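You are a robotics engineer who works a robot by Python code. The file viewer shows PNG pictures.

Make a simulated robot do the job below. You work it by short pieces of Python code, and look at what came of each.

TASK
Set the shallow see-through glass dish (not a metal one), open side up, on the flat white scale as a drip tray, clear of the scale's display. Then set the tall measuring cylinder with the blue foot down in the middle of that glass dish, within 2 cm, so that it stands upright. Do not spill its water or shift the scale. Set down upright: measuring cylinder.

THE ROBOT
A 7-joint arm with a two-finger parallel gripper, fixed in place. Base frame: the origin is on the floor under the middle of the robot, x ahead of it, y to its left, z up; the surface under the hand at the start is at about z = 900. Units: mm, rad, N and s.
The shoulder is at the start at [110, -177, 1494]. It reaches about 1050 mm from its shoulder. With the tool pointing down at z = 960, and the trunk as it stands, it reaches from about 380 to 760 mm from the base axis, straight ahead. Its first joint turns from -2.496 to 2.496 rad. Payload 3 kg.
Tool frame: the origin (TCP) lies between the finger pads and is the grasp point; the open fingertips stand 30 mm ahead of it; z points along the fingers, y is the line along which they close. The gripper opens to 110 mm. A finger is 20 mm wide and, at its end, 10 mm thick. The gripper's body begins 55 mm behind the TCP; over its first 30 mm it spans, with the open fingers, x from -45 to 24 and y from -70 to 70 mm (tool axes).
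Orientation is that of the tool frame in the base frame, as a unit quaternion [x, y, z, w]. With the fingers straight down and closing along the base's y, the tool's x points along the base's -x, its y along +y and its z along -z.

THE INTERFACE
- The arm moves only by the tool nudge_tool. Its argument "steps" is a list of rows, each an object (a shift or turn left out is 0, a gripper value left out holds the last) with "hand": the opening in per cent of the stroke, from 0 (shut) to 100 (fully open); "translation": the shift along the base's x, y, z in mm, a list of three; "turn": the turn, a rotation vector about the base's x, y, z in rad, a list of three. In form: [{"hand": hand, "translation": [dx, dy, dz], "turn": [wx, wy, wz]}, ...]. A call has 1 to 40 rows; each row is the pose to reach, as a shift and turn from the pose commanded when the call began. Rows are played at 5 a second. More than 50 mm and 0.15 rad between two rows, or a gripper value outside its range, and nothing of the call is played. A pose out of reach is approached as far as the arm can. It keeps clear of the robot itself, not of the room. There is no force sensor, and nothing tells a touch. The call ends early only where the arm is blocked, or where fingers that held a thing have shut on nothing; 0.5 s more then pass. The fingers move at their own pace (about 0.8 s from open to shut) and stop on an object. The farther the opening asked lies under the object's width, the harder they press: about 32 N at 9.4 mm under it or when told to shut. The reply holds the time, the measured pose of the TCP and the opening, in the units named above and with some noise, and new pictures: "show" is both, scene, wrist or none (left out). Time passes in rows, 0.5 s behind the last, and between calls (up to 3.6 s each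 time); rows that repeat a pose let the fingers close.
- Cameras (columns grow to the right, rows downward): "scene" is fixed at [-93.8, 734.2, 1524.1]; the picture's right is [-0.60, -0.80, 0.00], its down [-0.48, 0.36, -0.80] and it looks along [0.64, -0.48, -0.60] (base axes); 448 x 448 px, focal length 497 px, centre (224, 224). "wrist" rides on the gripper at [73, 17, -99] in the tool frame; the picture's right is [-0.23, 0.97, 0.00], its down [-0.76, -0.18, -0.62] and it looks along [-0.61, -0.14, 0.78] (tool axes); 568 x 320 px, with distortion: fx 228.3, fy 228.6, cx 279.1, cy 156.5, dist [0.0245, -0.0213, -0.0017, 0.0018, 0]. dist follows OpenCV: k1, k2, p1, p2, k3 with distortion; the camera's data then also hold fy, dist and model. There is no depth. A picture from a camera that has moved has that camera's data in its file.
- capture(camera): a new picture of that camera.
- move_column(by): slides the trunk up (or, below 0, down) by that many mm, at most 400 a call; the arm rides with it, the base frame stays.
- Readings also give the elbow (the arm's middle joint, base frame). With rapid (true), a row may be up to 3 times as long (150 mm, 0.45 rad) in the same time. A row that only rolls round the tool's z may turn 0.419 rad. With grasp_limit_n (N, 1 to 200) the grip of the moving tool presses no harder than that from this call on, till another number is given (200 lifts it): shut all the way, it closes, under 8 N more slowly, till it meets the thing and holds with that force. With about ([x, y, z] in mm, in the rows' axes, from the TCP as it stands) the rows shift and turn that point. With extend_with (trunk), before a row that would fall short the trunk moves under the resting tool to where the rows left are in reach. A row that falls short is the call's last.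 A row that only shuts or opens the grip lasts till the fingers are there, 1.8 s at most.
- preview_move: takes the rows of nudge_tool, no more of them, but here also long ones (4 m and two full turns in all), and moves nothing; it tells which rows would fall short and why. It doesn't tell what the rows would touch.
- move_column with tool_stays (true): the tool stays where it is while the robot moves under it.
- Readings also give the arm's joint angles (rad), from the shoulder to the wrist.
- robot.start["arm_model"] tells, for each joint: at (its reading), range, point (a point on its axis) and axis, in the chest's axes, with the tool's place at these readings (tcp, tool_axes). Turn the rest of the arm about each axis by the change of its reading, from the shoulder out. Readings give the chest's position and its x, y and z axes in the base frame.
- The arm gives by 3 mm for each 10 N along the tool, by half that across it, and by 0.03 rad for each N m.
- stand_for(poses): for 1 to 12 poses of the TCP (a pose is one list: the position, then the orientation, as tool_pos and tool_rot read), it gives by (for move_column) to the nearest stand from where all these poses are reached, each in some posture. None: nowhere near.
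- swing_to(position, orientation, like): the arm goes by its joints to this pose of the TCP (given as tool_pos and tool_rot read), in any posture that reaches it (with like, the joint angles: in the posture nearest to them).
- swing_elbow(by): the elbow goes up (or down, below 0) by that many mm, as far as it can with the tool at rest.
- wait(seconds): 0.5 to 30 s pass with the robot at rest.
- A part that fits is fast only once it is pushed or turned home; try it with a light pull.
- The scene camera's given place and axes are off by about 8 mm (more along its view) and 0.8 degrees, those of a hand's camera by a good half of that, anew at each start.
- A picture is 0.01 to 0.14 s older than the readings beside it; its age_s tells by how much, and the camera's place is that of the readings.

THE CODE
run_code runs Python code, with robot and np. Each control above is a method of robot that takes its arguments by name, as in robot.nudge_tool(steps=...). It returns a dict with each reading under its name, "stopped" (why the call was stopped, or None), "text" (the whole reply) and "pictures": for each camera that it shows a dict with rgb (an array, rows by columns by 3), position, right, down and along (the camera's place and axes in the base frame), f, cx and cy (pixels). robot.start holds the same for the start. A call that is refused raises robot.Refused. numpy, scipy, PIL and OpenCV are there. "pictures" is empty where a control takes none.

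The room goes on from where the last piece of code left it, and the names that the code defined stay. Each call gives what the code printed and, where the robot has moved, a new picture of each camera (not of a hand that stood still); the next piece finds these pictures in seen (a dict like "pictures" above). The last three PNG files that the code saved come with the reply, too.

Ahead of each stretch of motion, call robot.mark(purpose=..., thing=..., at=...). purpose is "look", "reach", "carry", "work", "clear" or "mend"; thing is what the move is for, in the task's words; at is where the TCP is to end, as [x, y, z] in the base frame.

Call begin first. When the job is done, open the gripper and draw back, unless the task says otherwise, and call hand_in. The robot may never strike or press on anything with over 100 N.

Request:
begin()

```text
The code runs in /workdir/runs/start0.
time_s: 0.0
tool_pos: [588.1, 239.1, 1271.8]
tool_rot: [0.001, 1.0, 0.0, -0.002]
grip_width: 110.0
joint angles: [-0.049, 0.649, -0.417, 0.065, 0.314, -0.688, 1.002]
elbow: [470.2, 56.4, 1474.0]
trunk travel left (down, up): [-801.0, 89.0]
chest position: [3.0, -0.9, 1410.1]
chest axes: [[1.0, 0.0, -0.002], [0.0, 1.0, 0.0002], [0.002, -0.0002, 1.0]]
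at 0 s; pictures: scene, wrist
```

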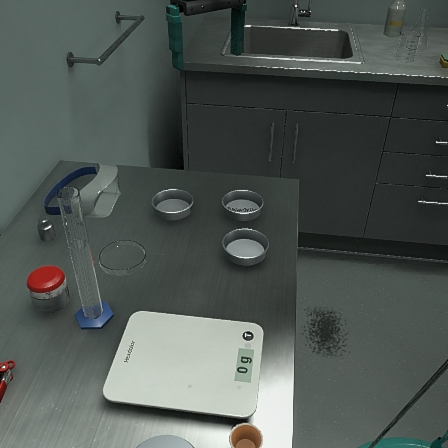

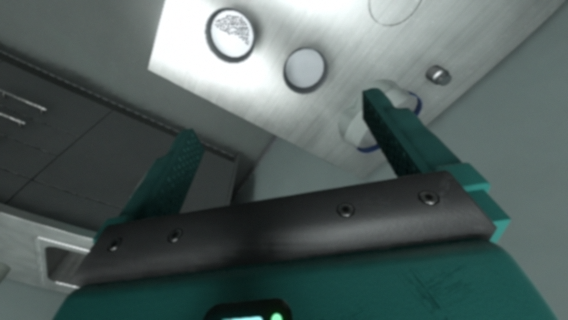

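```python
import cv2, json
from PIL import Image
s=robot.start
for k,v in s.items():
    if k!='pictures': print(k,v)
for c,p in s['pictures'].items():
    print(c,{k:v for k,v in p.items() if k!='rgb'})
def big(p,name,box=None,sc=3):
    im=p['rgb'] if isinstance(p,dict) else p
    if box: im=im[box[1]:box[3],box[0]:box[2]]
    Image.fromarray(cv2.resize(np.ascontiguousarray(im),None,fx=sc,fy=sc,interpolation=cv2.INTER_CUBIC)).save(name)
big(s['pictures']['scene'],'a.png',(0,140,310,448),4)
big(s['pictures']['wrist'],'b.png',None,2)
```

```text
stopped None
text time_s: 0.0
tool_pos: [588.1, 239.1, 1271.8]
tool_rot: [0.001, 1.0, 0.0, -0.002]
grip_width: 110.0
joint angles: [-0.049, 0.649, -0.417, 0.065, 0.314, -0.688, 1.002]
elbow: [470.2, 56.4, 1474.0]
trunk travel left (down, up): [-801.0, 89.0]
chest position: [3.0, -0.9, 1410.1]
chest axes: [[1.0, 0.0, -0.002], [0.0, 1.0, 0.0002], [0.002, -0.0002, 1.0]]
time_s 0.0
tool_pos [588.1, 239.1, 1271.8]
tool_rot [0.001, 1.0, 0.0, -0.002]
grip_width 110.0
joint angles [-0.049, 0.649, -0.417, 0.065, 0.314, -0.688, 1.002]
elbow [470.2, 56.4, 1474.0]
trunk travel left (down, up) [-801.0, 89.0]
chest position [3.0, -0.9, 1410.1]
chest axes [[1.0, 0.0, -0.002], [0.0, 1.0, 0.0002], [0.002, -0.0002, 1.0]]
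arm_model {'at': [-0.04817, 0.64944, -0.41766, 0.0637, 0.31503, -0.68818, 1.0013], 'range': [[-2.46091, 2.46091], [-0.41888, 0.64577], [-0.62832, 0.62832], [-0.29671, 0.64577], [-2.86234, 2.86234], [-0.68068, 0.68068], [-3.00197, 3.00197]], 'point': [[107.0, -176.9, 85.4], [209.4, -172.0, -68.8], [323.8, -140.1, -22.6], [466.4, 58.9, 64.7], [497.3, 107.2, 95.7], [582.4, 239.6, 60.9], [582.5, 239.6, 0.9]], 'axis': [[0.002, -0.0002, -1.0], [0.1445, -2.9965, 0.0008], [0.7404, 0.0352, -1.8576], [2.8808, -2.5477, 1.1], [0.4744, 0.7414, 0.4747], [2.5248, -1.6203, 0.0074], [0.0026, -0.0005, -1.0]], 'slides': [False, False, False, False, False, False, False], 'tcp': [582.9, 239.5, -134.1], 'tool_axes': [[-1.0, 0.0011, -0.0026], [0.0011, 1.0, -0.0005], [0.0026, -0.0005, -1.0]]}
scene {'position': array([ -93.8,  734.2, 1524.1]), 'right': array([-0.6003, -0.7998,  0.    ]), 'down': array([-0.4775,  0.3584, -0.8022]), 'along': array([ 0.6416, -0.4816, -0.597 ]), 'f': 497.3, 'cx': 224.0, 'cy': 224.0, 'age_s': 0.049}
wrist {'position': array([ 514.7,  257.1, 1370.9]), 'right': array([ 2.285e-01,  9.736e-01, -7.000e-04]), 'down': array([ 0.7618, -0.1783,  0.6228]), 'along': array([ 0.6062, -0.1428, -0.7824]), 'f': 228.3, 'cx': 279.1, 'cy': 156.5, 'fy': 228.6, 'dist': array([ 0.0245, -0.0213, -0.0017,  0.0018,  0.    ]), 'model': 'radial', 'age_s': 0.016}
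at 0 s; pictures: a.png, b.png
```

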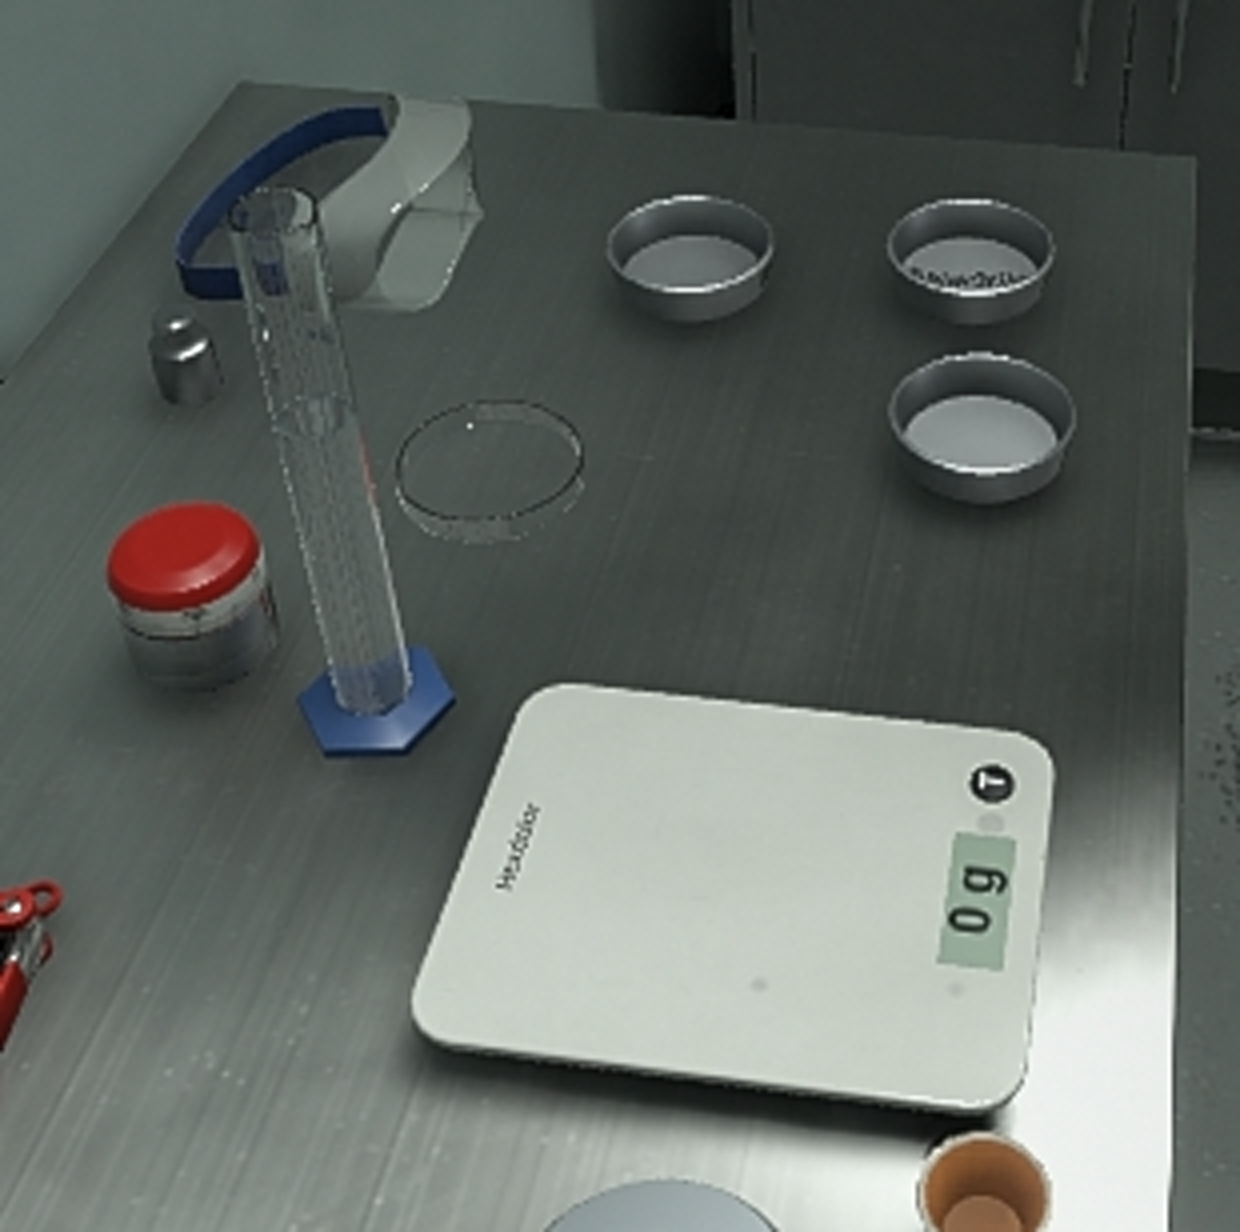

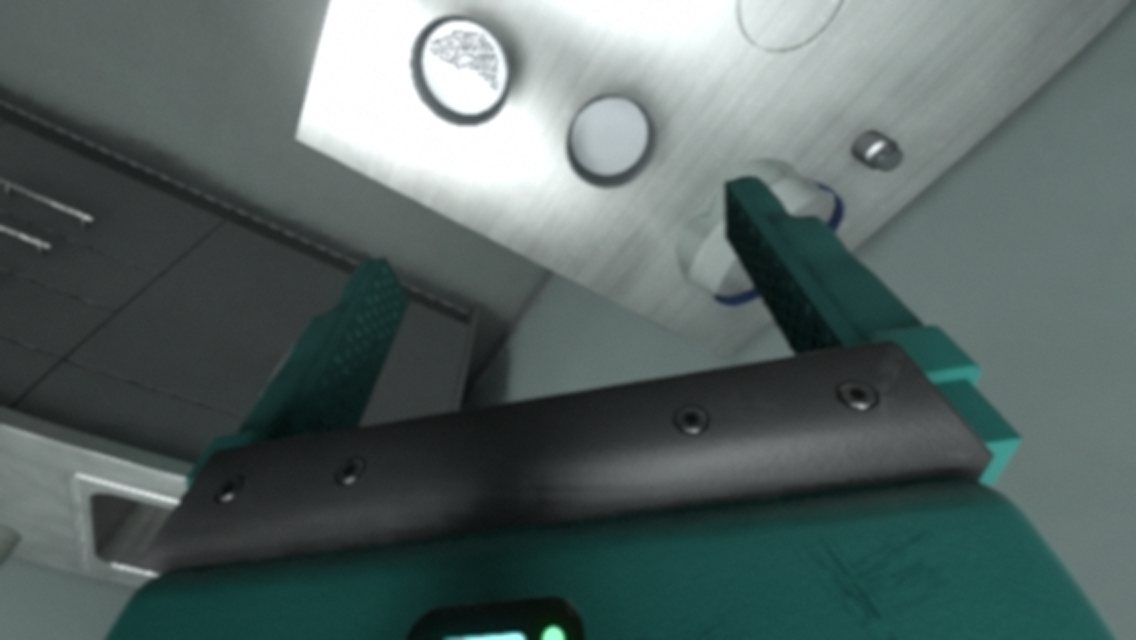

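```python
from scipy.spatial.transform import Rotation as Ro
from scipy.optimize import least_squares
def cap(c,n=8):
    ps=[robot.capture(camera=c)['pictures'][c] for i in range(n)]
    p=dict(ps[0]); 
    p['f32']=np.mean([q['rgb'].astype(float) for q in ps],0)
    p['rgb']=p['f32'].round().astype(np.uint8)
    for k in ['position','right','down','along']: p[k]=np.mean([q[k] for q in ps],0)
    return p
def ray(p,u,v):
    if 'dist' in p:
        K=np.array([[p['f'],0,p['cx']],[0,p['fy'],p['cy']],[0,0,1]])
        x,y=cv2.undistortPoints(np.array([[[u,v]]],float),K,np.array(p['dist']))[0,0]
    else: x,y=(u-p['cx'])/p['f'],(v-p['cy'])/p['f']
    d=x*p['right']+y*p['down']+p['along']; return d/np.linalg.norm(d)
def onz(p,u,v,z):
    d=ray(p,u,v); return p['position']+d*(z-p['position'][2])/d[2]
def proj(p,X):
    X=np.atleast_2d(X)-p['position']
    x=X@p['right'];y=X@p['down'];z=X@p['along'];x=x/z;y=y/z
    if 'dist' in p:
        k1,k2,p1,p2,k3=p['dist'];r=x*x+y*y;g=1+k1*r+k2*r*r+k3*r**3
        x,y=x*g+2*p1*x*y+p2*(r+2*x*x),y*g+p1*(r+2*y*y)+2*p2*x*y
    return np.c_[x*p['f']+p['cx'],y*p.get('fy',p['f'])+p['cy']]
def tri(obs):
    A=np.zeros((3,3));b=np.zeros(3)
    for p,u,v in obs:
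        d=ray(p,u,v);M=np.eye(3)-np.outer(d,d);A+=M;b+=M@p['position']
    X=np.linalg.solve(A,b)
    return X.round(1),[(proj(p,X)[0]-[u,v]).round(1) for p,u,v in obs]
np.set_printoptions(suppress=True,precision=3)
S0=cap('scene',12);W0=cap('wrist',12)
print(robot.capture(camera='scene')['text'])
print('corner',tri([(S0,298.5,179),(W0,148,69)]))
print('corner2',tri([(S0,60,160.3),(W0,362,178)]))
print('bowl1',tri([(S0,172.5,200.5),(W0,305,70)]))
print('bowl2',tri([(S0,242.5,201),(W0,230.5,35)]))
for n,(u,v,z) in dict(dish=(122,255,914),cyl=(94,315,905),jar=(49,297,900),sc1=(133,310,918),sc2=(266,324,918),sc3=(255,419,918),sc4=(100,399,918),disp=(244,365,918),disp2=(235,381,918),disp3=(239,348,918),T=(248,335,918),cup=(246,437,940),wt=(46,235,900),b3=(245,252,900)).items(): print(n,onz(S0,u,v,z))
big(S0,'a.png',(20,170,170,340),7)
big(W0,'b.png',(300,0,480,120),6)
```

```text
taken
corner (array([602.8, -19.7, 909.8]), [array([ 3.6, -1.5]), array([5.2, 0.8])])
corner2 (array([1036.2,  394.2,  890.6]), [array([4.5, 3.6]), array([3.4, 3.6])])
bowl1 (array([674.7, 281.1, 924.1]), [array([5.5, 1.2]), array([5.4, 3.1])])
bowl2 (array([582.4, 164.3, 929.7]), [array([ 4.8, -0.5]), array([5.9, 2.4])])
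dish [599.237 455.826 914.   ]
cyl [498.128 561.952 905.   ]
jar [589.671 605.374 900.   ]
sc1 [457.224 509.08  918.   ]
sc2 [301.748 352.882 918.   ]
sc3 [183.428 474.273 918.   ]
sc4 [335.808 626.633 918.   ]
disp [260.599 431.206 918.   ]
disp2 [246.634 458.941 918.   ]
disp3 [289.795 417.579 918.   ]
T [301.425 390.402 918.   ]
cup [161.132 508.485 940.   ]
wt [764.979 543.95  900.   ]
b3 [478.984 252.937 900.   ]
at 0 s; pictures: a.png, b.png
```

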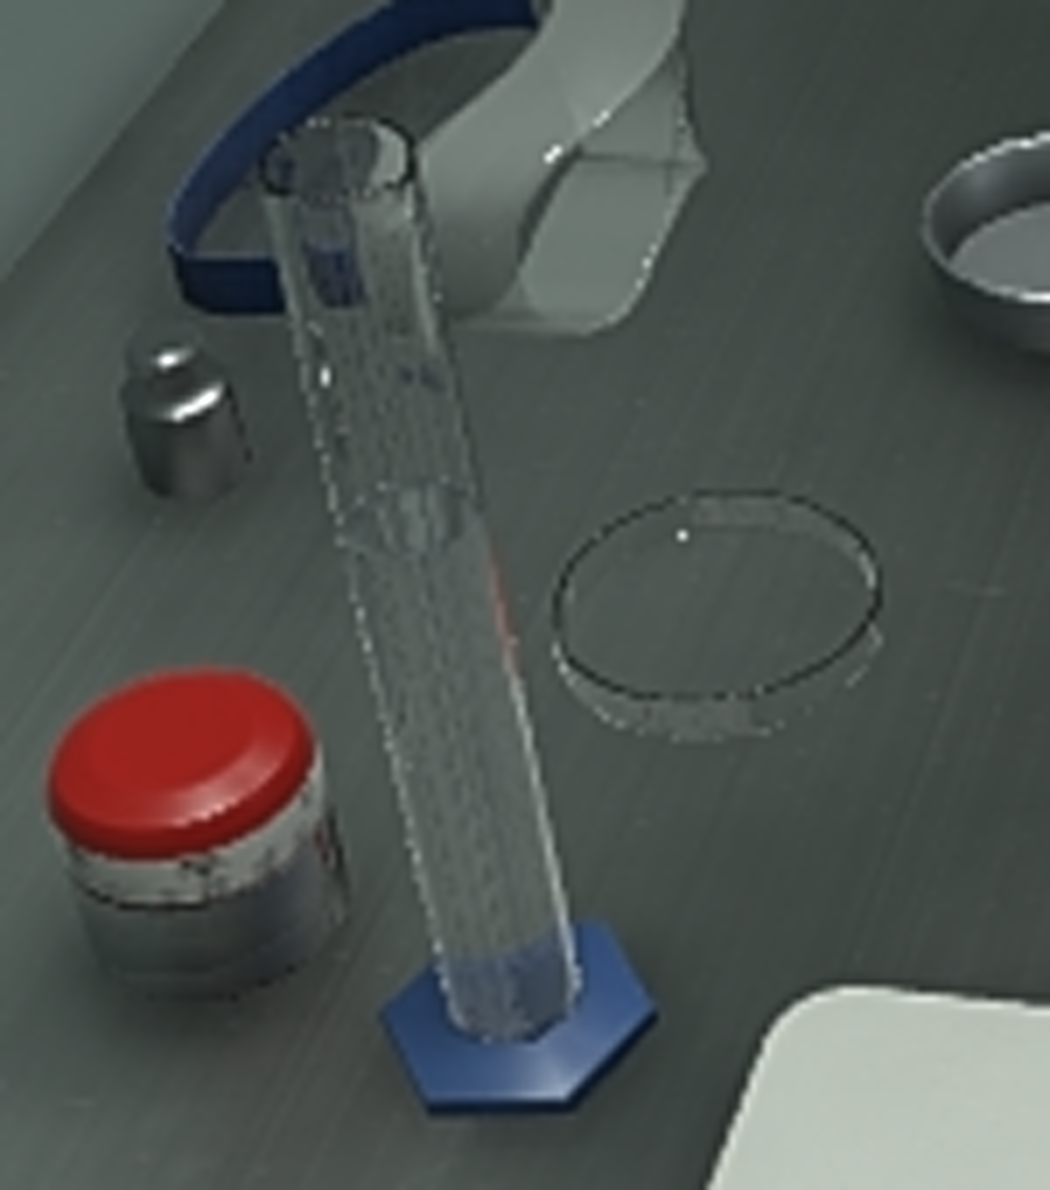

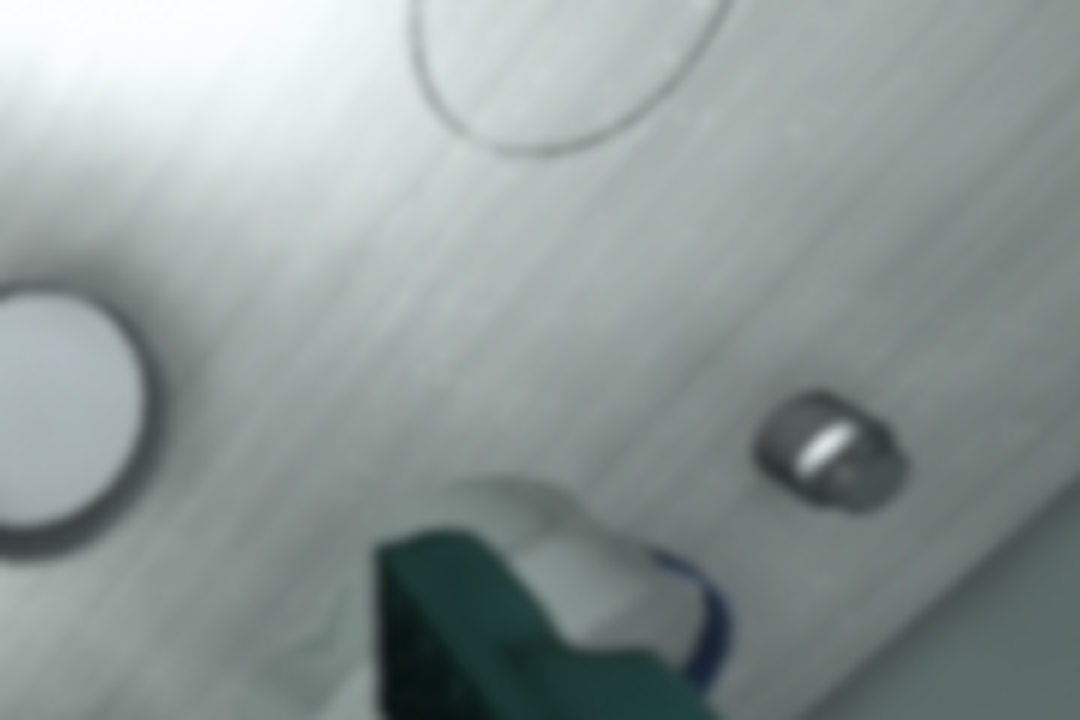

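```python
def pose(r): return np.array(r['tool_pos'],float),Ro.from_quat(r['tool_rot'])
P0,R0=pose(s)
def tips(P,R,w):
    pts=[[x,sy*(w/2+t),30] for sy in(-1,1) for x,t in[(-10,0),(10,0),(10,10),(-10,10)]]
    return P+R.apply(pts)
def view(p,name,box,sc,curves=[],pts=[],grid=10,gain=1):
    im=p.get('f32',p['rgb']).astype(np.float32)[box[1]:box[3],box[0]:box[2]]
    im=cv2.resize(np.ascontiguousarray(im),None,fx=sc,fy=sc,interpolation=cv2.INTER_CUBIC)
    im=np.clip(im*gain,0,255).astype(np.uint8)
    tr=lambda q:((np.asarray(q)-box[:2]+.5)*sc-.5)
    for c in curves: cv2.polylines(im,[(tr(c)*16).round().astype(np.int32)],True,(255,60,60),1,cv2.LINE_AA,4)
    for q in pts: cv2.circle(im,tuple(int(round(a)) for a in tr(q)),3,(255,255,0),1)
    if grid:
        for u in range(-(-box[0]//grid)*grid,box[2],grid):
            x=int(tr([u,0])[0]);cv2.line(im,(x,0),(x,8),(0,255,255));cv2.putText(im,str(u),(x-12,20),0,.4,(0,255,255))
            for v in range(-(-box[1]//grid)*grid,box[3],grid):
                y=int(tr([u,v])[1]); im[y:y+2,x:x+2]=(0,255,255)
        for v in range(-(-box[1]//grid)*grid,box[3],grid):
            y=int(tr([0,v])[1]);cv2.line(im,(0,y),(8,y),(0,255,255));cv2.putText(im,str(v),(10,y+4),0,.4,(0,255,255))
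    Image.fromarray(im).save(name)
T=tips(P0,R0,110)
q=proj(S0,T);print(q)
view(S0,'a.png',(150,0,270,90),9,[q[:4],q[4:]],gain=2)
q=proj(W0,T);print(q)
view(W0,'b.png',(130,50,450,230),4,[q[:4],q[4:]],gain=1.5,grid=20)
```

```text
[[238.045  53.404]
 [245.144  56.324]
 [249.61   55.205]
 [242.484  52.318]
 [185.797  66.189]
 [192.527  69.502]
 [187.402  70.785]
 [180.713  67.433]]
[[205.721 150.734]
 [192.742 126.98 ]
 [178.767 129.905]
 [192.695 153.244]
 [365.689 119.526]
 [365.941  90.021]
 [383.905  86.126]
 [382.125 116.284]]
at 0 s; pictures: a.png, b.png
```

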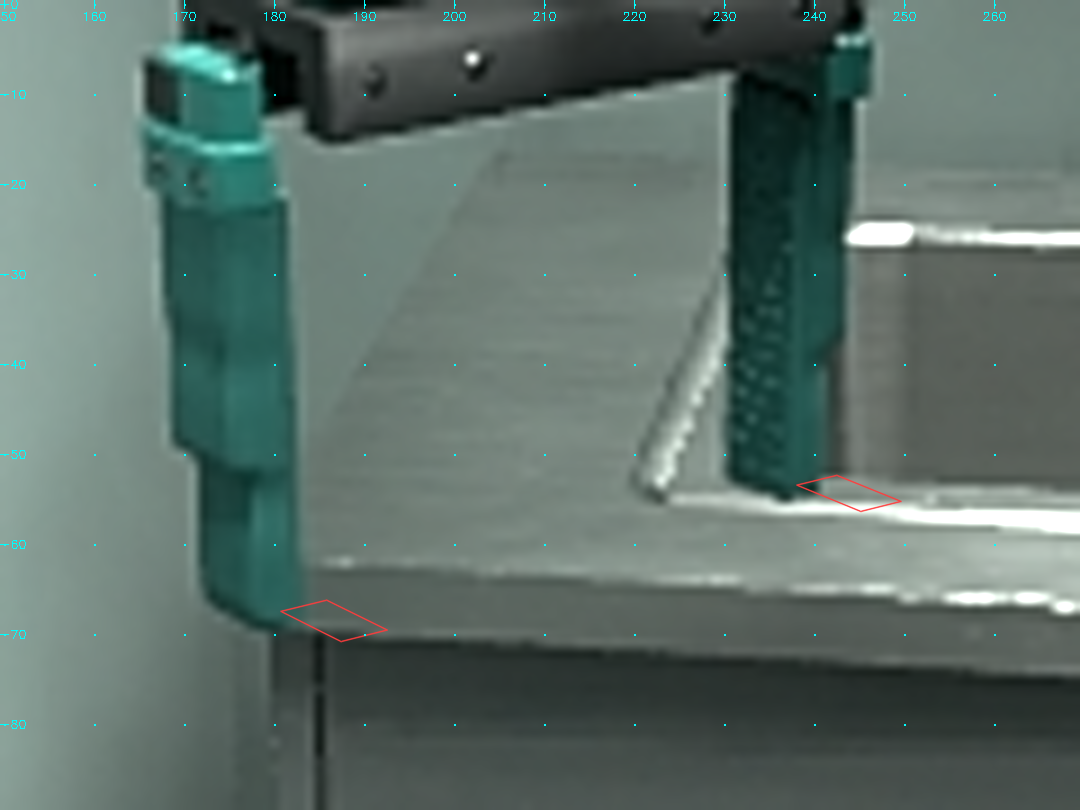

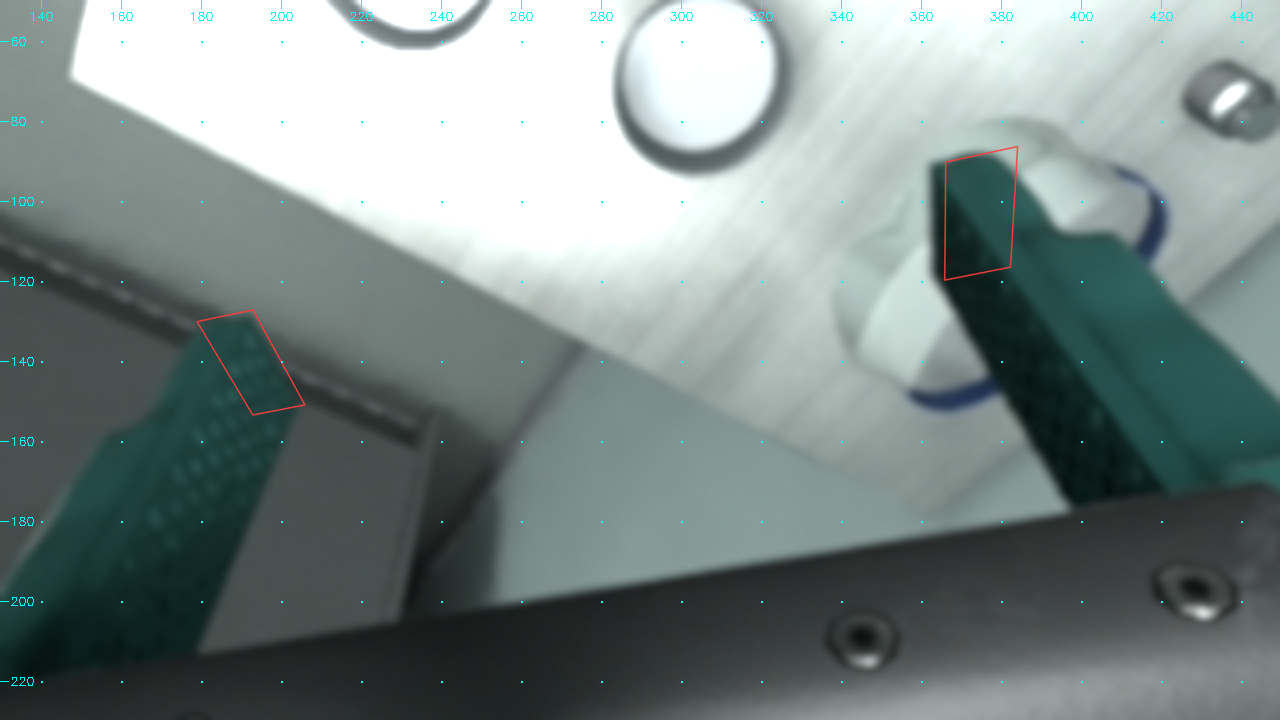

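```python
view(S0,'a.png',(140,165,310,275),7,gain=1.4)
view(S0,'b.png',(30,175,155,335),8,gain=1.6)
view(S0,'c.png',(90,300,300,448),6,gain=1.1)
```

```text
at 0 s; pictures: a.png, b.png, c.png
```

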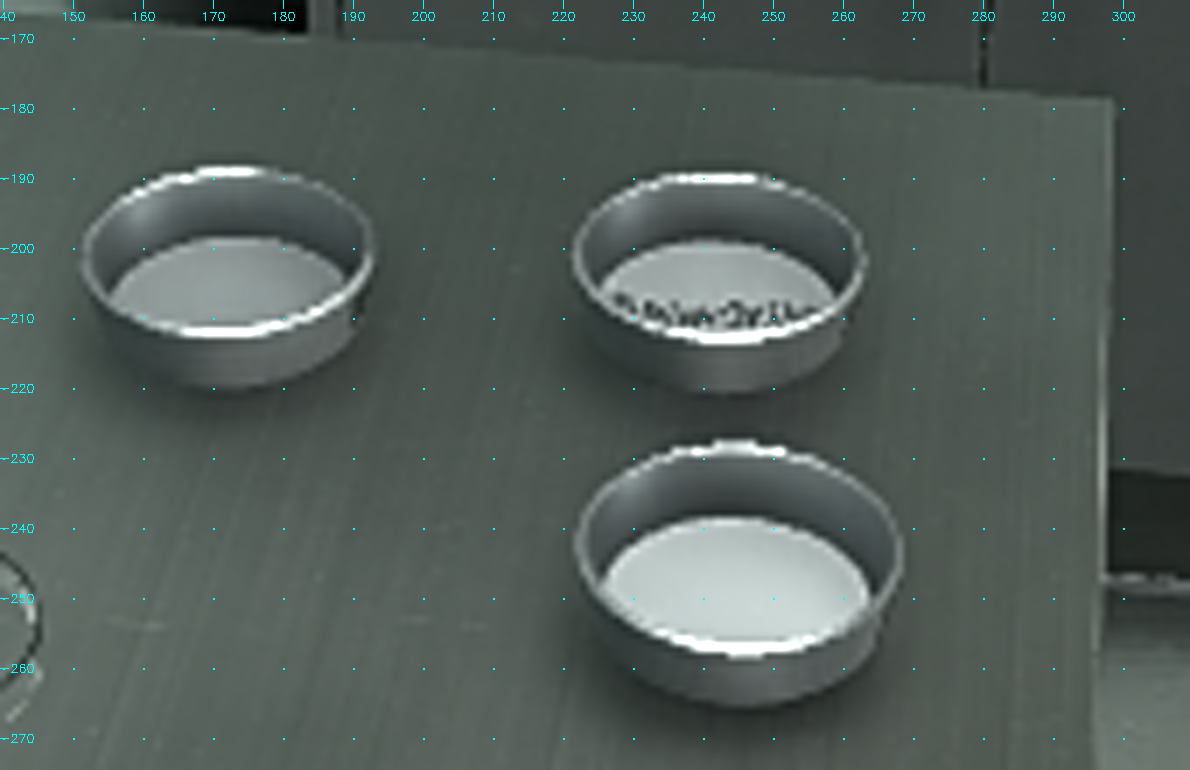

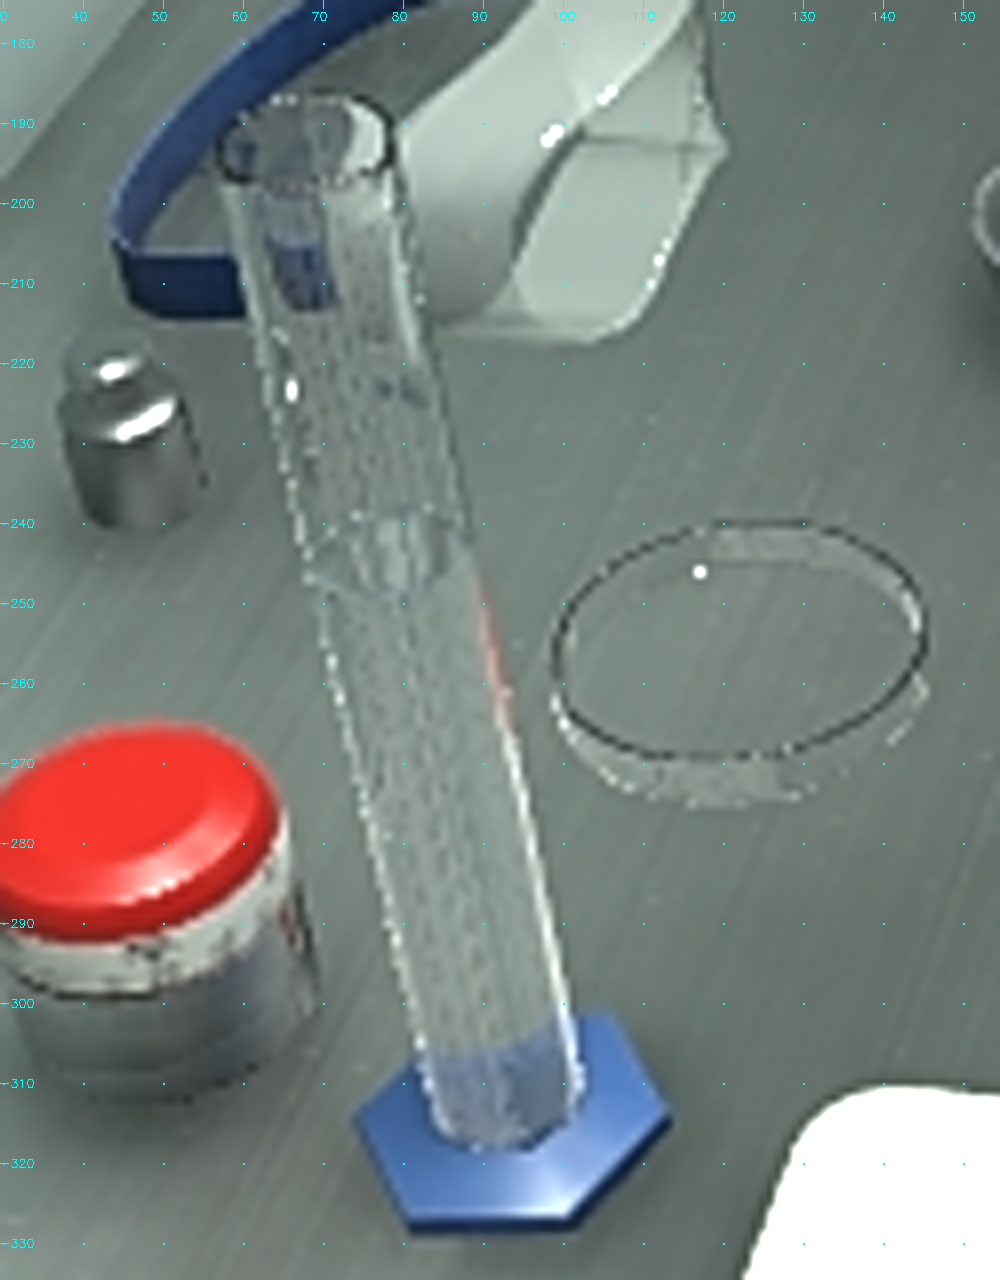

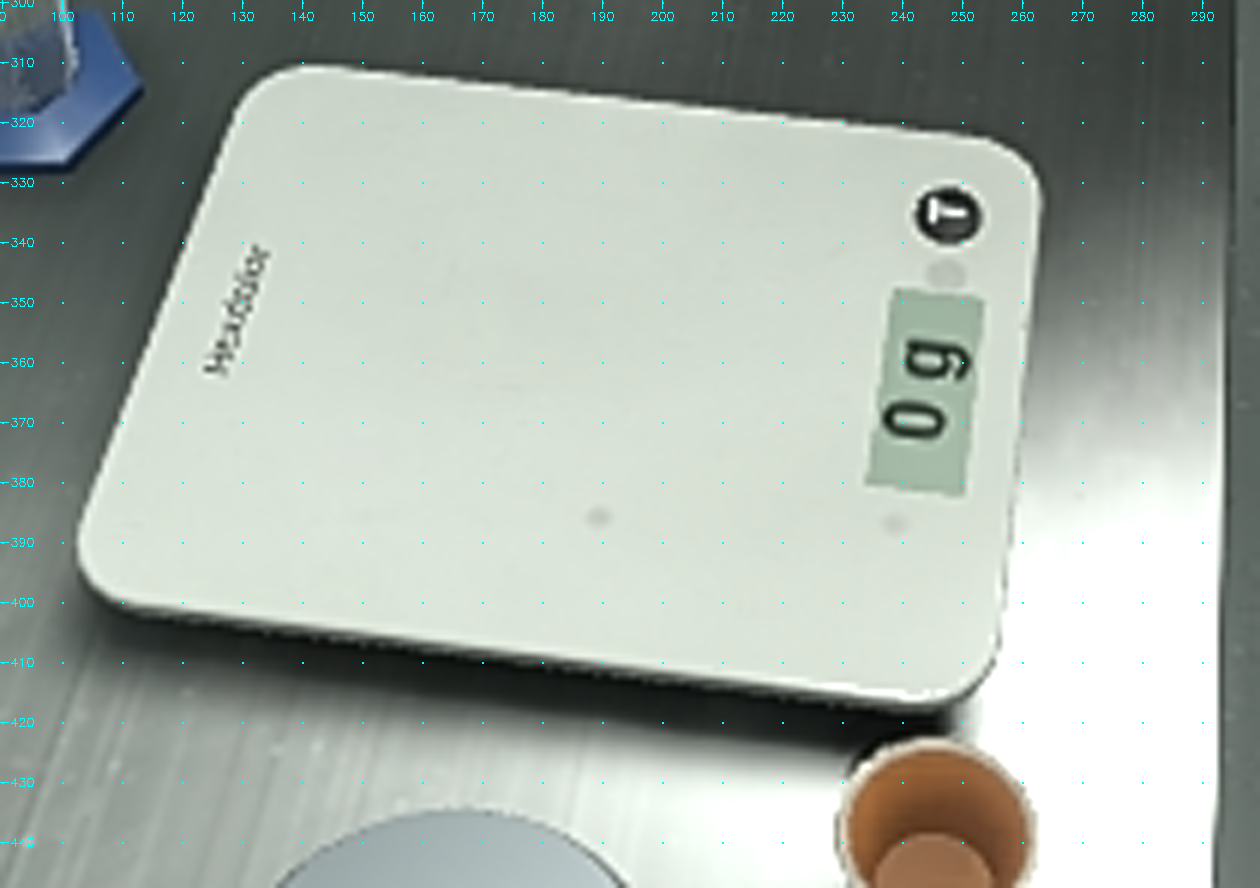

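```python
view(W0,'a.png',(135,0,345,110),6,gain=1)
view(W0,'b.png',(0,30,260,300),4,gain=2,grid=20)
view(S0,'c.png',(170,0,448,270),4,gain=2,grid=20)
```

```text
at 0 s; pictures: a.png, b.png, c.png
```

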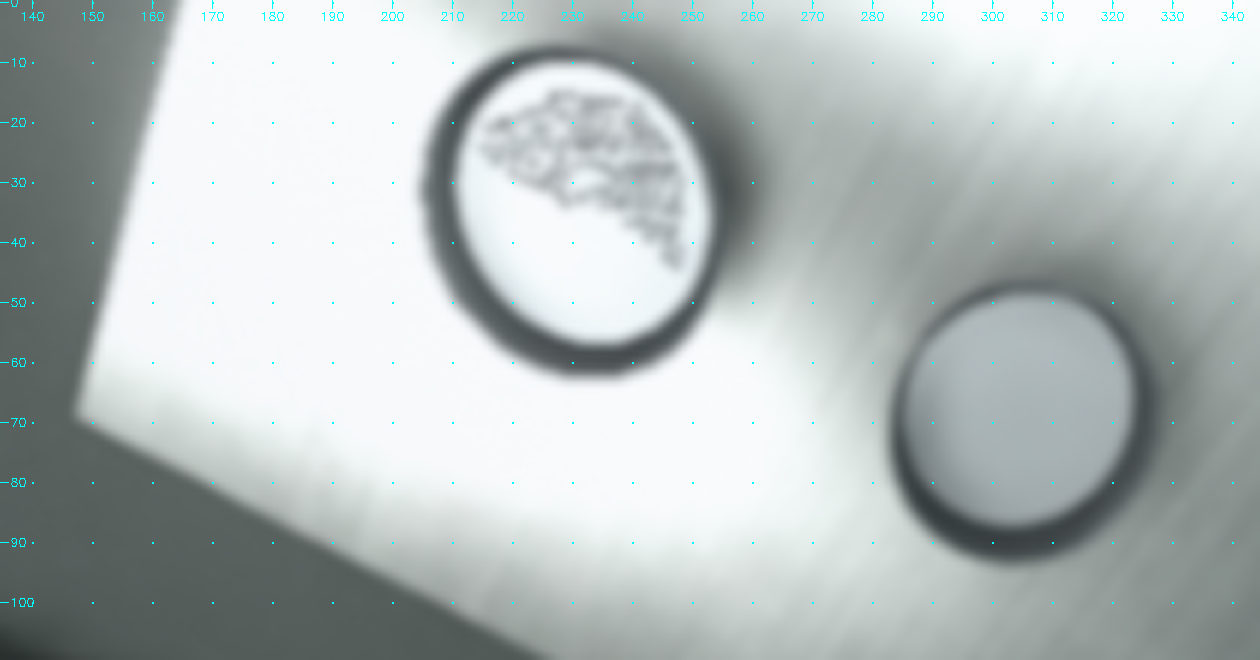

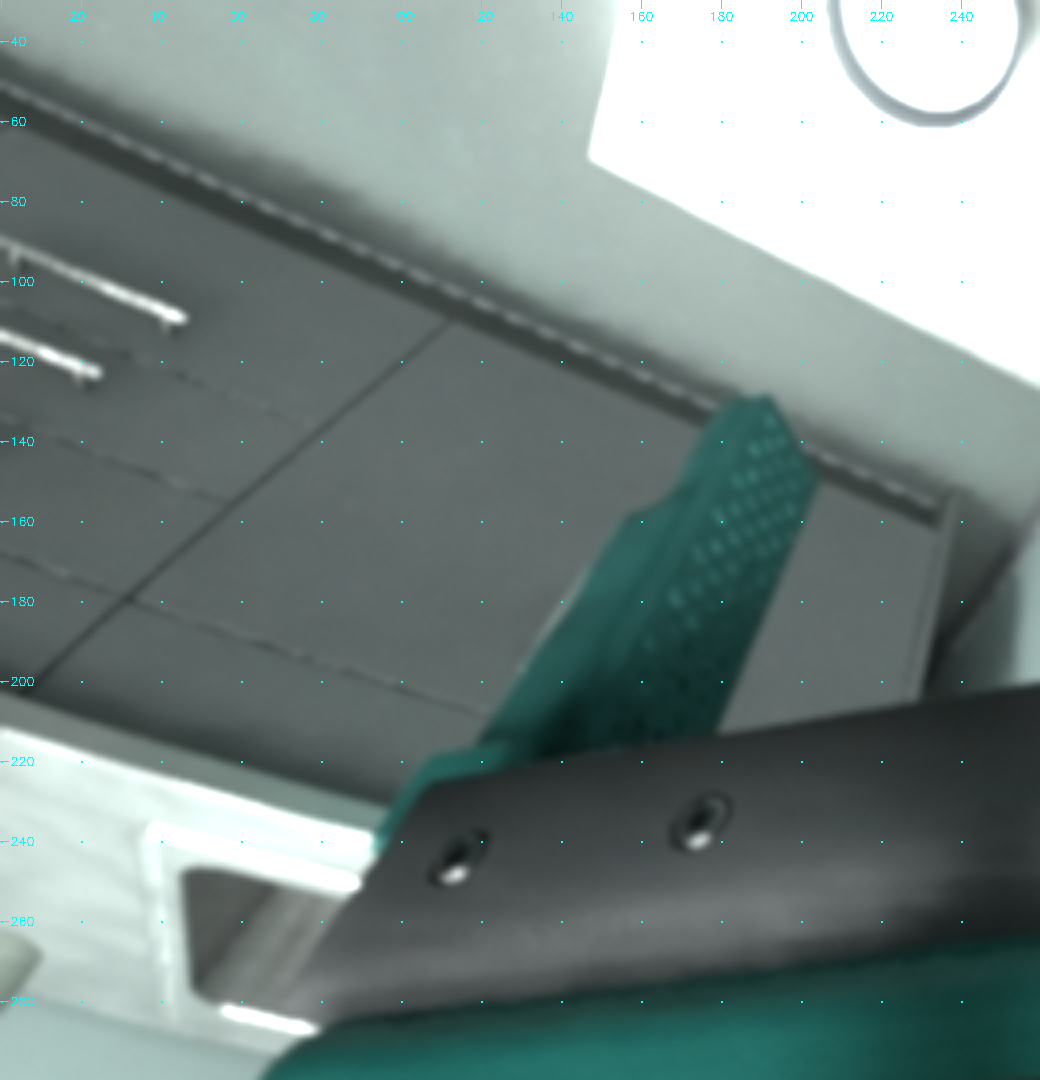

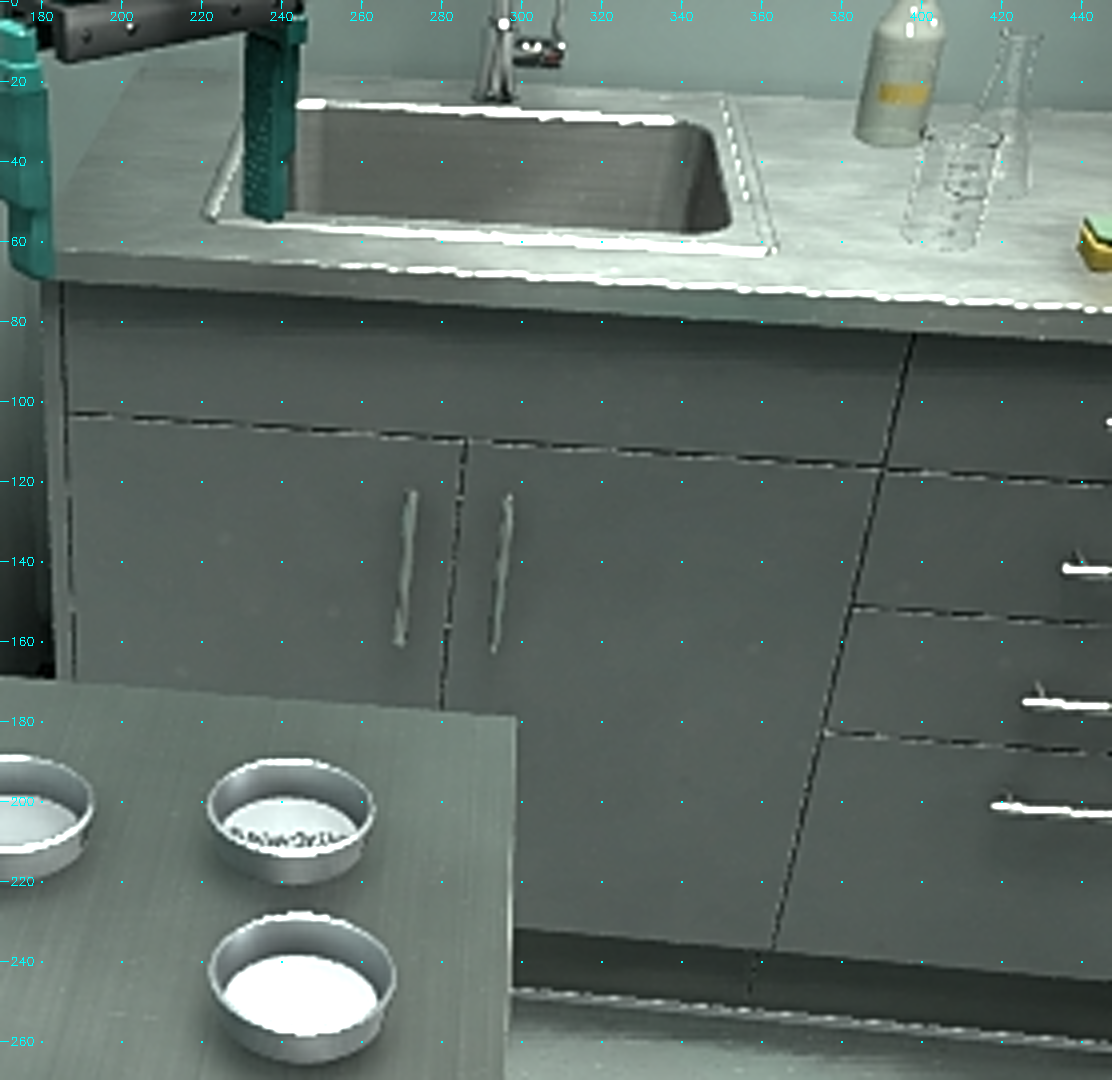

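```python
from scipy.ndimage import map_coordinates, gaussian_filter
def corr(p,d):
    q=dict(p);M=np.c_[p['right'],p['down'],p['along']]
    U,_,V=np.linalg.svd(M);M=U@V
    q['position']=p['position']+M@d[:3]
    M=M@Ro.from_rotvec(np.array(d[3:6])*1e-3).as_matrix()
    q['right'],q['down'],q['along']=M.T;return q
def circ(c,r,n=90):
    a=np.linspace(0,2*np.pi,n,endpoint=False);return np.c_[c[0]+r*np.cos(a),c[1]+r*np.sin(a),np.full(n,c[2])]
def cdist(p,c,r,uv):
    q=proj(p,circ(c,r,180));t=np.roll(q,-1,0)-np.roll(q,1,0);t/=np.linalg.norm(t,axis=1)[:,None]
    uv=np.asarray(uv,float);i=np.argmin(((uv[:,None]-q[None])**2).sum(2),1);d=uv-q[i]
    return d[:,0]*t[i,1]-d[:,1]*t[i,0]
def trace(p,q,w=3,mode='dark',th=4):
    g=p['f32'].mean(2);t=np.roll(q,-1,0)-np.roll(q,1,0);t/=np.linalg.norm(t,axis=1)[:,None];n=np.c_[t[:,1],-t[:,0]]
    G=gaussian_filter(g,2)-gaussian_filter(g,.5) if mode=='dark' else gaussian_filter(g,.5)-gaussian_filter(g,2) if mode=='bright' else np.hypot(*np.gradient(gaussian_filter(g,.6)))
    out=[];ss=np.arange(-w,w+.01,.1)
    for a,b in zip(q,n):
        l=a+ss[:,None]*b
        if l.min()<0 or l[:,0].max()>g.shape[1]-1 or l[:,1].max()>g.shape[0]-1: continue
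        v=map_coordinates(G,[l[:,1],l[:,0]],order=3);i=v.argmax()
        if v[i]>th and 0<i<len(ss)-1: out.append(l[i])
    return np.array(out)
def ell(pts,n=60):
    (x,y),(a,b),t=cv2.fitEllipse(np.array(pts,np.float32));t=np.radians(t);u=np.linspace(0,2*np.pi,n,endpoint=False)
    return np.c_[x+a/2*np.cos(u)*np.cos(t)-b/2*np.sin(u)*np.sin(t),y+a/2*np.cos(u)*np.sin(t)+b/2*np.sin(u)*np.cos(t)]
dS=trace(S0,ell([(99,257),(105,246.5),(126,240),(140,244),(145.3,253),(140,262.5),(120,269.3),(104,266)]),2)
dW=trace(W0,ell([(368.3,1),(370,12),(377,22),(389,25.5),(403,21),(414,11),(421,0.5)]),2)
PT={'corner':[(S0,298.7,178.6,.5),(W0,147.6,69.1,.6)],'corner2':[(S0,60,160.3,1),(W0,361,178,2)],
 'c1':[(S0,390.5,116.3,.5),(W0,32,179.3,.7)],'c2':[(S0,382.3,151.3,.5),(W0,57.5,155,1)],'c4':[(S0,363,237,.7),(W0,113,109.5,1)],
 'h1':[(S0,417.5,201,.7),(W0,46.5,109.5,1)],'h2':[(S0,425.3,175,.7),(W0,25,123,1)],'sink':[(S0,363.5,62.5,1),(W0,36,235.5,1.5)]}
CI={'dish':[(S0,dS,1),(W0,dW,.8)],
 'b1':[(S0,[(151.7,201),(172,188.9),(192.7,200),(171,211.9),(160,191.7),(185,209)],.6),(W0,[(283.2,72),(303,93.2),(326.8,68),(305,46.6)],.8)],
 'b2':[(S0,[(221.7,201),(242,190),(262.8,201.5),(243,212.9)],.6),(W0,[(205.2,31),(233,62.1),(227,7.6),(213,50.5)],.8)]}
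KN=[(S0,T[0],230.4,52,.8),(S0,T[1],237,55,.8),(S0,T[7],172,65.8,1),(S0,T[5],183.5,68.3,1),
    (W0,T[0],204.3,149.5,1.5),(W0,T[1],192,128.3,1.5),(W0,T[4],362.6,118.5,1.5),(W0,T[5],362.3,90.8,1.5)]
X={'S':np.zeros(6),'W':np.zeros(6),'zt':np.array([900.]),'dish':np.array([590,443,914,45.]),'b1':np.array([675,281,925,42.]),'b2':np.array([582,164,925,42.])}
EX=[lambda X:[(X['corner'][2]-X['zt'][0])/.5,(X['corner2'][2]-X['zt'][0])/.5,(X['zt'][0]-900)/5,(X['b1'][2]-X['b2'][2])/.3,(X['b1'][3]-X['b2'][3])/.3]]
def C(p,Y=None):
    Y=Y or X
    q=corr(p,Y['W'] if 'dist' in p else Y['S'])
    if p.get('id') in Y: q=corr(q,Y[p['id']])
    return q
def solve(verbose=True):
    for k,o in PT.items():
        if k not in X: X[k]=tri([(C(p),u,v) for p,u,v,_ in o])[0]
    keys=list(X);ix=np.cumsum([0]+[len(X[k]) for k in keys])
    un=lambda x:{k:x[ix[i]:ix[i+1]] for i,k in enumerate(keys)}
    def f(x,rep=False):
        Y=un(x);r={};cache={}
        def c(p):
            if id(p) not in cache: cache[id(p)]=C(p,Y)
            return cache[id(p)]
        r['pr']=np.r_[Y['S']/[5,5,8,9,9,9],Y['W']/[3,3,4,5,5,5]]
        for k in Y:
            if k.startswith('id_'): r[k]=Y[k]/[.4,.4,.4,1.5,1.5,1.5]
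        for k,o in PT.items(): r[k]=np.concatenate([(proj(c(p),Y[k])[0]-[u,v])/sg for p,u,v,sg in o])
        for k,o in CI.items():
            for j,(p,uv,sg) in enumerate(o): r[k+str(j)]=cdist(c(p),Y[k][:3],Y[k][3],uv)/sg
        r['kn']=np.concatenate([(proj(c(p),x_)[0]-[u,v])/sg for p,x_,u,v,sg in KN])
        for j,e in enumerate(EX): r['ex%d'%j]=np.array(e(Y))
        return r if rep else np.concatenate(list(r.values()))
    o=least_squares(f,np.concatenate([X[k] for k in keys]),loss='soft_l1',f_scale=2,max_nfev=60)
    sd=un(np.sqrt(np.diag(np.linalg.pinv(o.jac.T@o.jac))));X.update(un(o.x))
    if verbose:
        for k in keys: print(k,X[k].round(1),'+-',sd[k].round(1))
        print({k:round(float(np.sqrt((v**2).mean())),2) for k,v in f(o.x,True).items()})
W0['id']='id_0';X['id_0']=np.zeros(6)
solve()
Sc=C(S0);zt=X['zt'][0]
H=np.array([onz(Sc,u,v,zt+5) for u,v in[(73.7,314),(81,327),(100.5,326.5),(113.3,313),(106,301.3)]]);print(H,(H[0]+H[3])/2,(H[1]+H[4])/2,np.linalg.norm(np.diff(H,axis=0),axis=1))
for z in range(1100,1180,10): print(onz(Sc,67.8,192.3,z))
for z in range(1020,1080,10): print(onz(Sc,78,244,z))
for n,(u,v,z) in dict(jar=(49,297,zt),sc1=(132,310,zt+18),sc2=(264.5,323,zt+18),sc3=(255,418,zt+18),sc4=(98.5,398.5,zt+18),disp2=(233.7,380.5,zt+18),disp3=(238.5,347.5,zt+18),T=(248,335,zt+18),cup=(246,439,940),wt=(47,235,zt),b3=(245,252,zt),edge=(292,440,zt)).items(): print(n,onz(Sc,u,v,z))
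```

```text
S [ 5.1 -3.2  5.  -4.5 13.5 -8.4] +- [3.9 3.7 5.9 3.9 4.3 4.2]
W [ 1.1 -0.2 -2.7 -5.3  1.   3.7] +- [0.9 1.  1.3 4.4 3.7 4.2]
zt [899.9] +- [3.4]
dish [589.3 439.1 911.4  43.1] +- [1.9 1.8 3.1 0.4]
b1 [671.8 273.9 923.6  43.4] +- [2.2 1.6 2.9 0.5]
b2 [581.1 155.2 923.6  43.4] +- [1.8 2.  2.9 0.5]
id_0 [ 0.  -0.  -0.  -0.4  0.1  0.3] +- [0.4 0.4 0.4 1.5 1.5 1.5]
corner [602.  -35.5 899.9] +- [2.4 3.3 3.4]
corner2 [1016.5  386.3  899.8] +- [7.1 3.7 3.4]
c1 [ 898.7 -820.8  739.7] +- [11.4 21.9 11.8]
c2 [ 888.3 -804.9  602.8] +- [13.1 23.9 15.2]
c4 [ 897.8 -822.8  164.4] +- [15.  27.1 25. ]
h1 [ 747.8 -913.4  404. ] +- [10.6 24.7 17.8]
h2 [ 746.8 -911.5  527.6] +- [10.  23.7 15.3]
sink [1032.  -777.4  911.3] +- [23.2 35.8 15.3]
{'pr': 0.79, 'id_0': 0.15, 'corner': 0.38, 'corner2': 0.42, 'c1': 0.1, 'c2': 0.36, 'c4': 0.23, 'h1': 0.02, 'h2': 0.09, 'sink': 0.34, 'dish0': 0.25, 'dish1': 0.22, 'b10': 0.23, 'b11': 0.78, 'b20': 0.38, 'b21': 0.58, 'kn': 0.44, 'ex0': 0.05}
[[507.409 572.989 904.861]
 [473.989 575.156 904.861]
 [456.313 549.473 904.861]
 [470.547 519.297 904.861]
 [502.158 516.862 904.861]] [488.978 546.143 904.861] [488.073 546.009 904.861] [33.49  31.177 33.364 31.704]
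[ 559.43   525.345 1100.   ]
[ 544.053  530.095 1110.   ]
[ 528.675  534.845 1120.   ]
[ 513.297  539.595 1130.   ]
[ 497.919  544.344 1140.   ]
[ 482.541  549.094 1150.   ]
[ 467.164  553.844 1160.   ]
[ 451.786  558.594 1170.   ]
[ 532.052  534.626 1020.   ]
[ 519.66   538.437 1030.   ]
[ 507.268  542.248 1040.   ]
[ 494.877  546.059 1050.   ]
[ 482.485  549.87  1060.   ]
[ 470.093  553.682 1070.   ]
jar [574.715 589.733 899.861]
sc1 [446.532 495.975 917.861]
sc2 [295.629 339.078 917.861]
sc3 [176.593 459.172 917.861]
sc4 [328.067 613.164 917.861]
disp2 [239.866 445.719 917.861]
disp3 [281.981 403.367 917.861]
T [292.279 376.14  917.861]
cup [151.562 496.337 940.   ]
wt [744.238 526.926 899.861]
b3 [467.428 238.626 899.861]
edge [130.704 432.456 899.861]
at 0 s; pictures: none, as the robot has not moved
```

```python
Rd=Ro.from_quat([0,1,0,0])
def ori(yaw,pitch=0):  # pitch>0: fingers lean forward (away from camera side)
    return Ro.from_euler('z',yaw,degrees=True)*Ro.from_euler('y',-pitch,degrees=True)*Rd
def ps(p,R): return [float(a) for a in list(p)+list(R.as_quat())]
for yaw in(0,20,45):
  for n,p in dict(dish=[589,439,933],dishup=[589,439,1030],sc=[320,486,951],cyl=[488.5,546,1116],cylup=[488.5,546,1200],cs=[320,486,1136],csup=[320,486,1230]).items():
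    r=robot.stand_for(poses=[ps(p,ori(yaw))]);print(yaw,n,r['text'])
for pitch in(20,45,70,90):
  for n,p in dict(cyl=[488.5,546,1080],cs=[320,486,1100]).items():
    r=robot.stand_for(poses=[ps(p,ori(60,pitch))]);print('pitch',pitch,n,r['text'])
```

```text
0 dish by: None
0 dishup by: None
0 sc by: -200.0
0 cyl by: None
0 cylup by: None
0 cs by: 0.0
0 csup by: None
20 dish by: None
20 dishup by: None
20 sc by: -200.0
20 cyl by: None
20 cylup by: None
20 cs by: 0.0
20 csup by: None
45 dish by: None
45 dishup by: None
45 sc by: -200.0
45 cyl by: None
45 cylup by: None
45 cs by: 0.0
45 csup by: None
pitch 20 cyl by: None
pitch 20 cs by: 0.0
pitch 45 cyl by: -200.0
pitch 45 cs by: 0.0
pitch 70 cyl by: -100.0
pitch 70 cs by: 0.0
pitch 90 cyl by: -200.0
pitch 90 cs by: 0.0
at 0 s; pictures: scene, wrist
```

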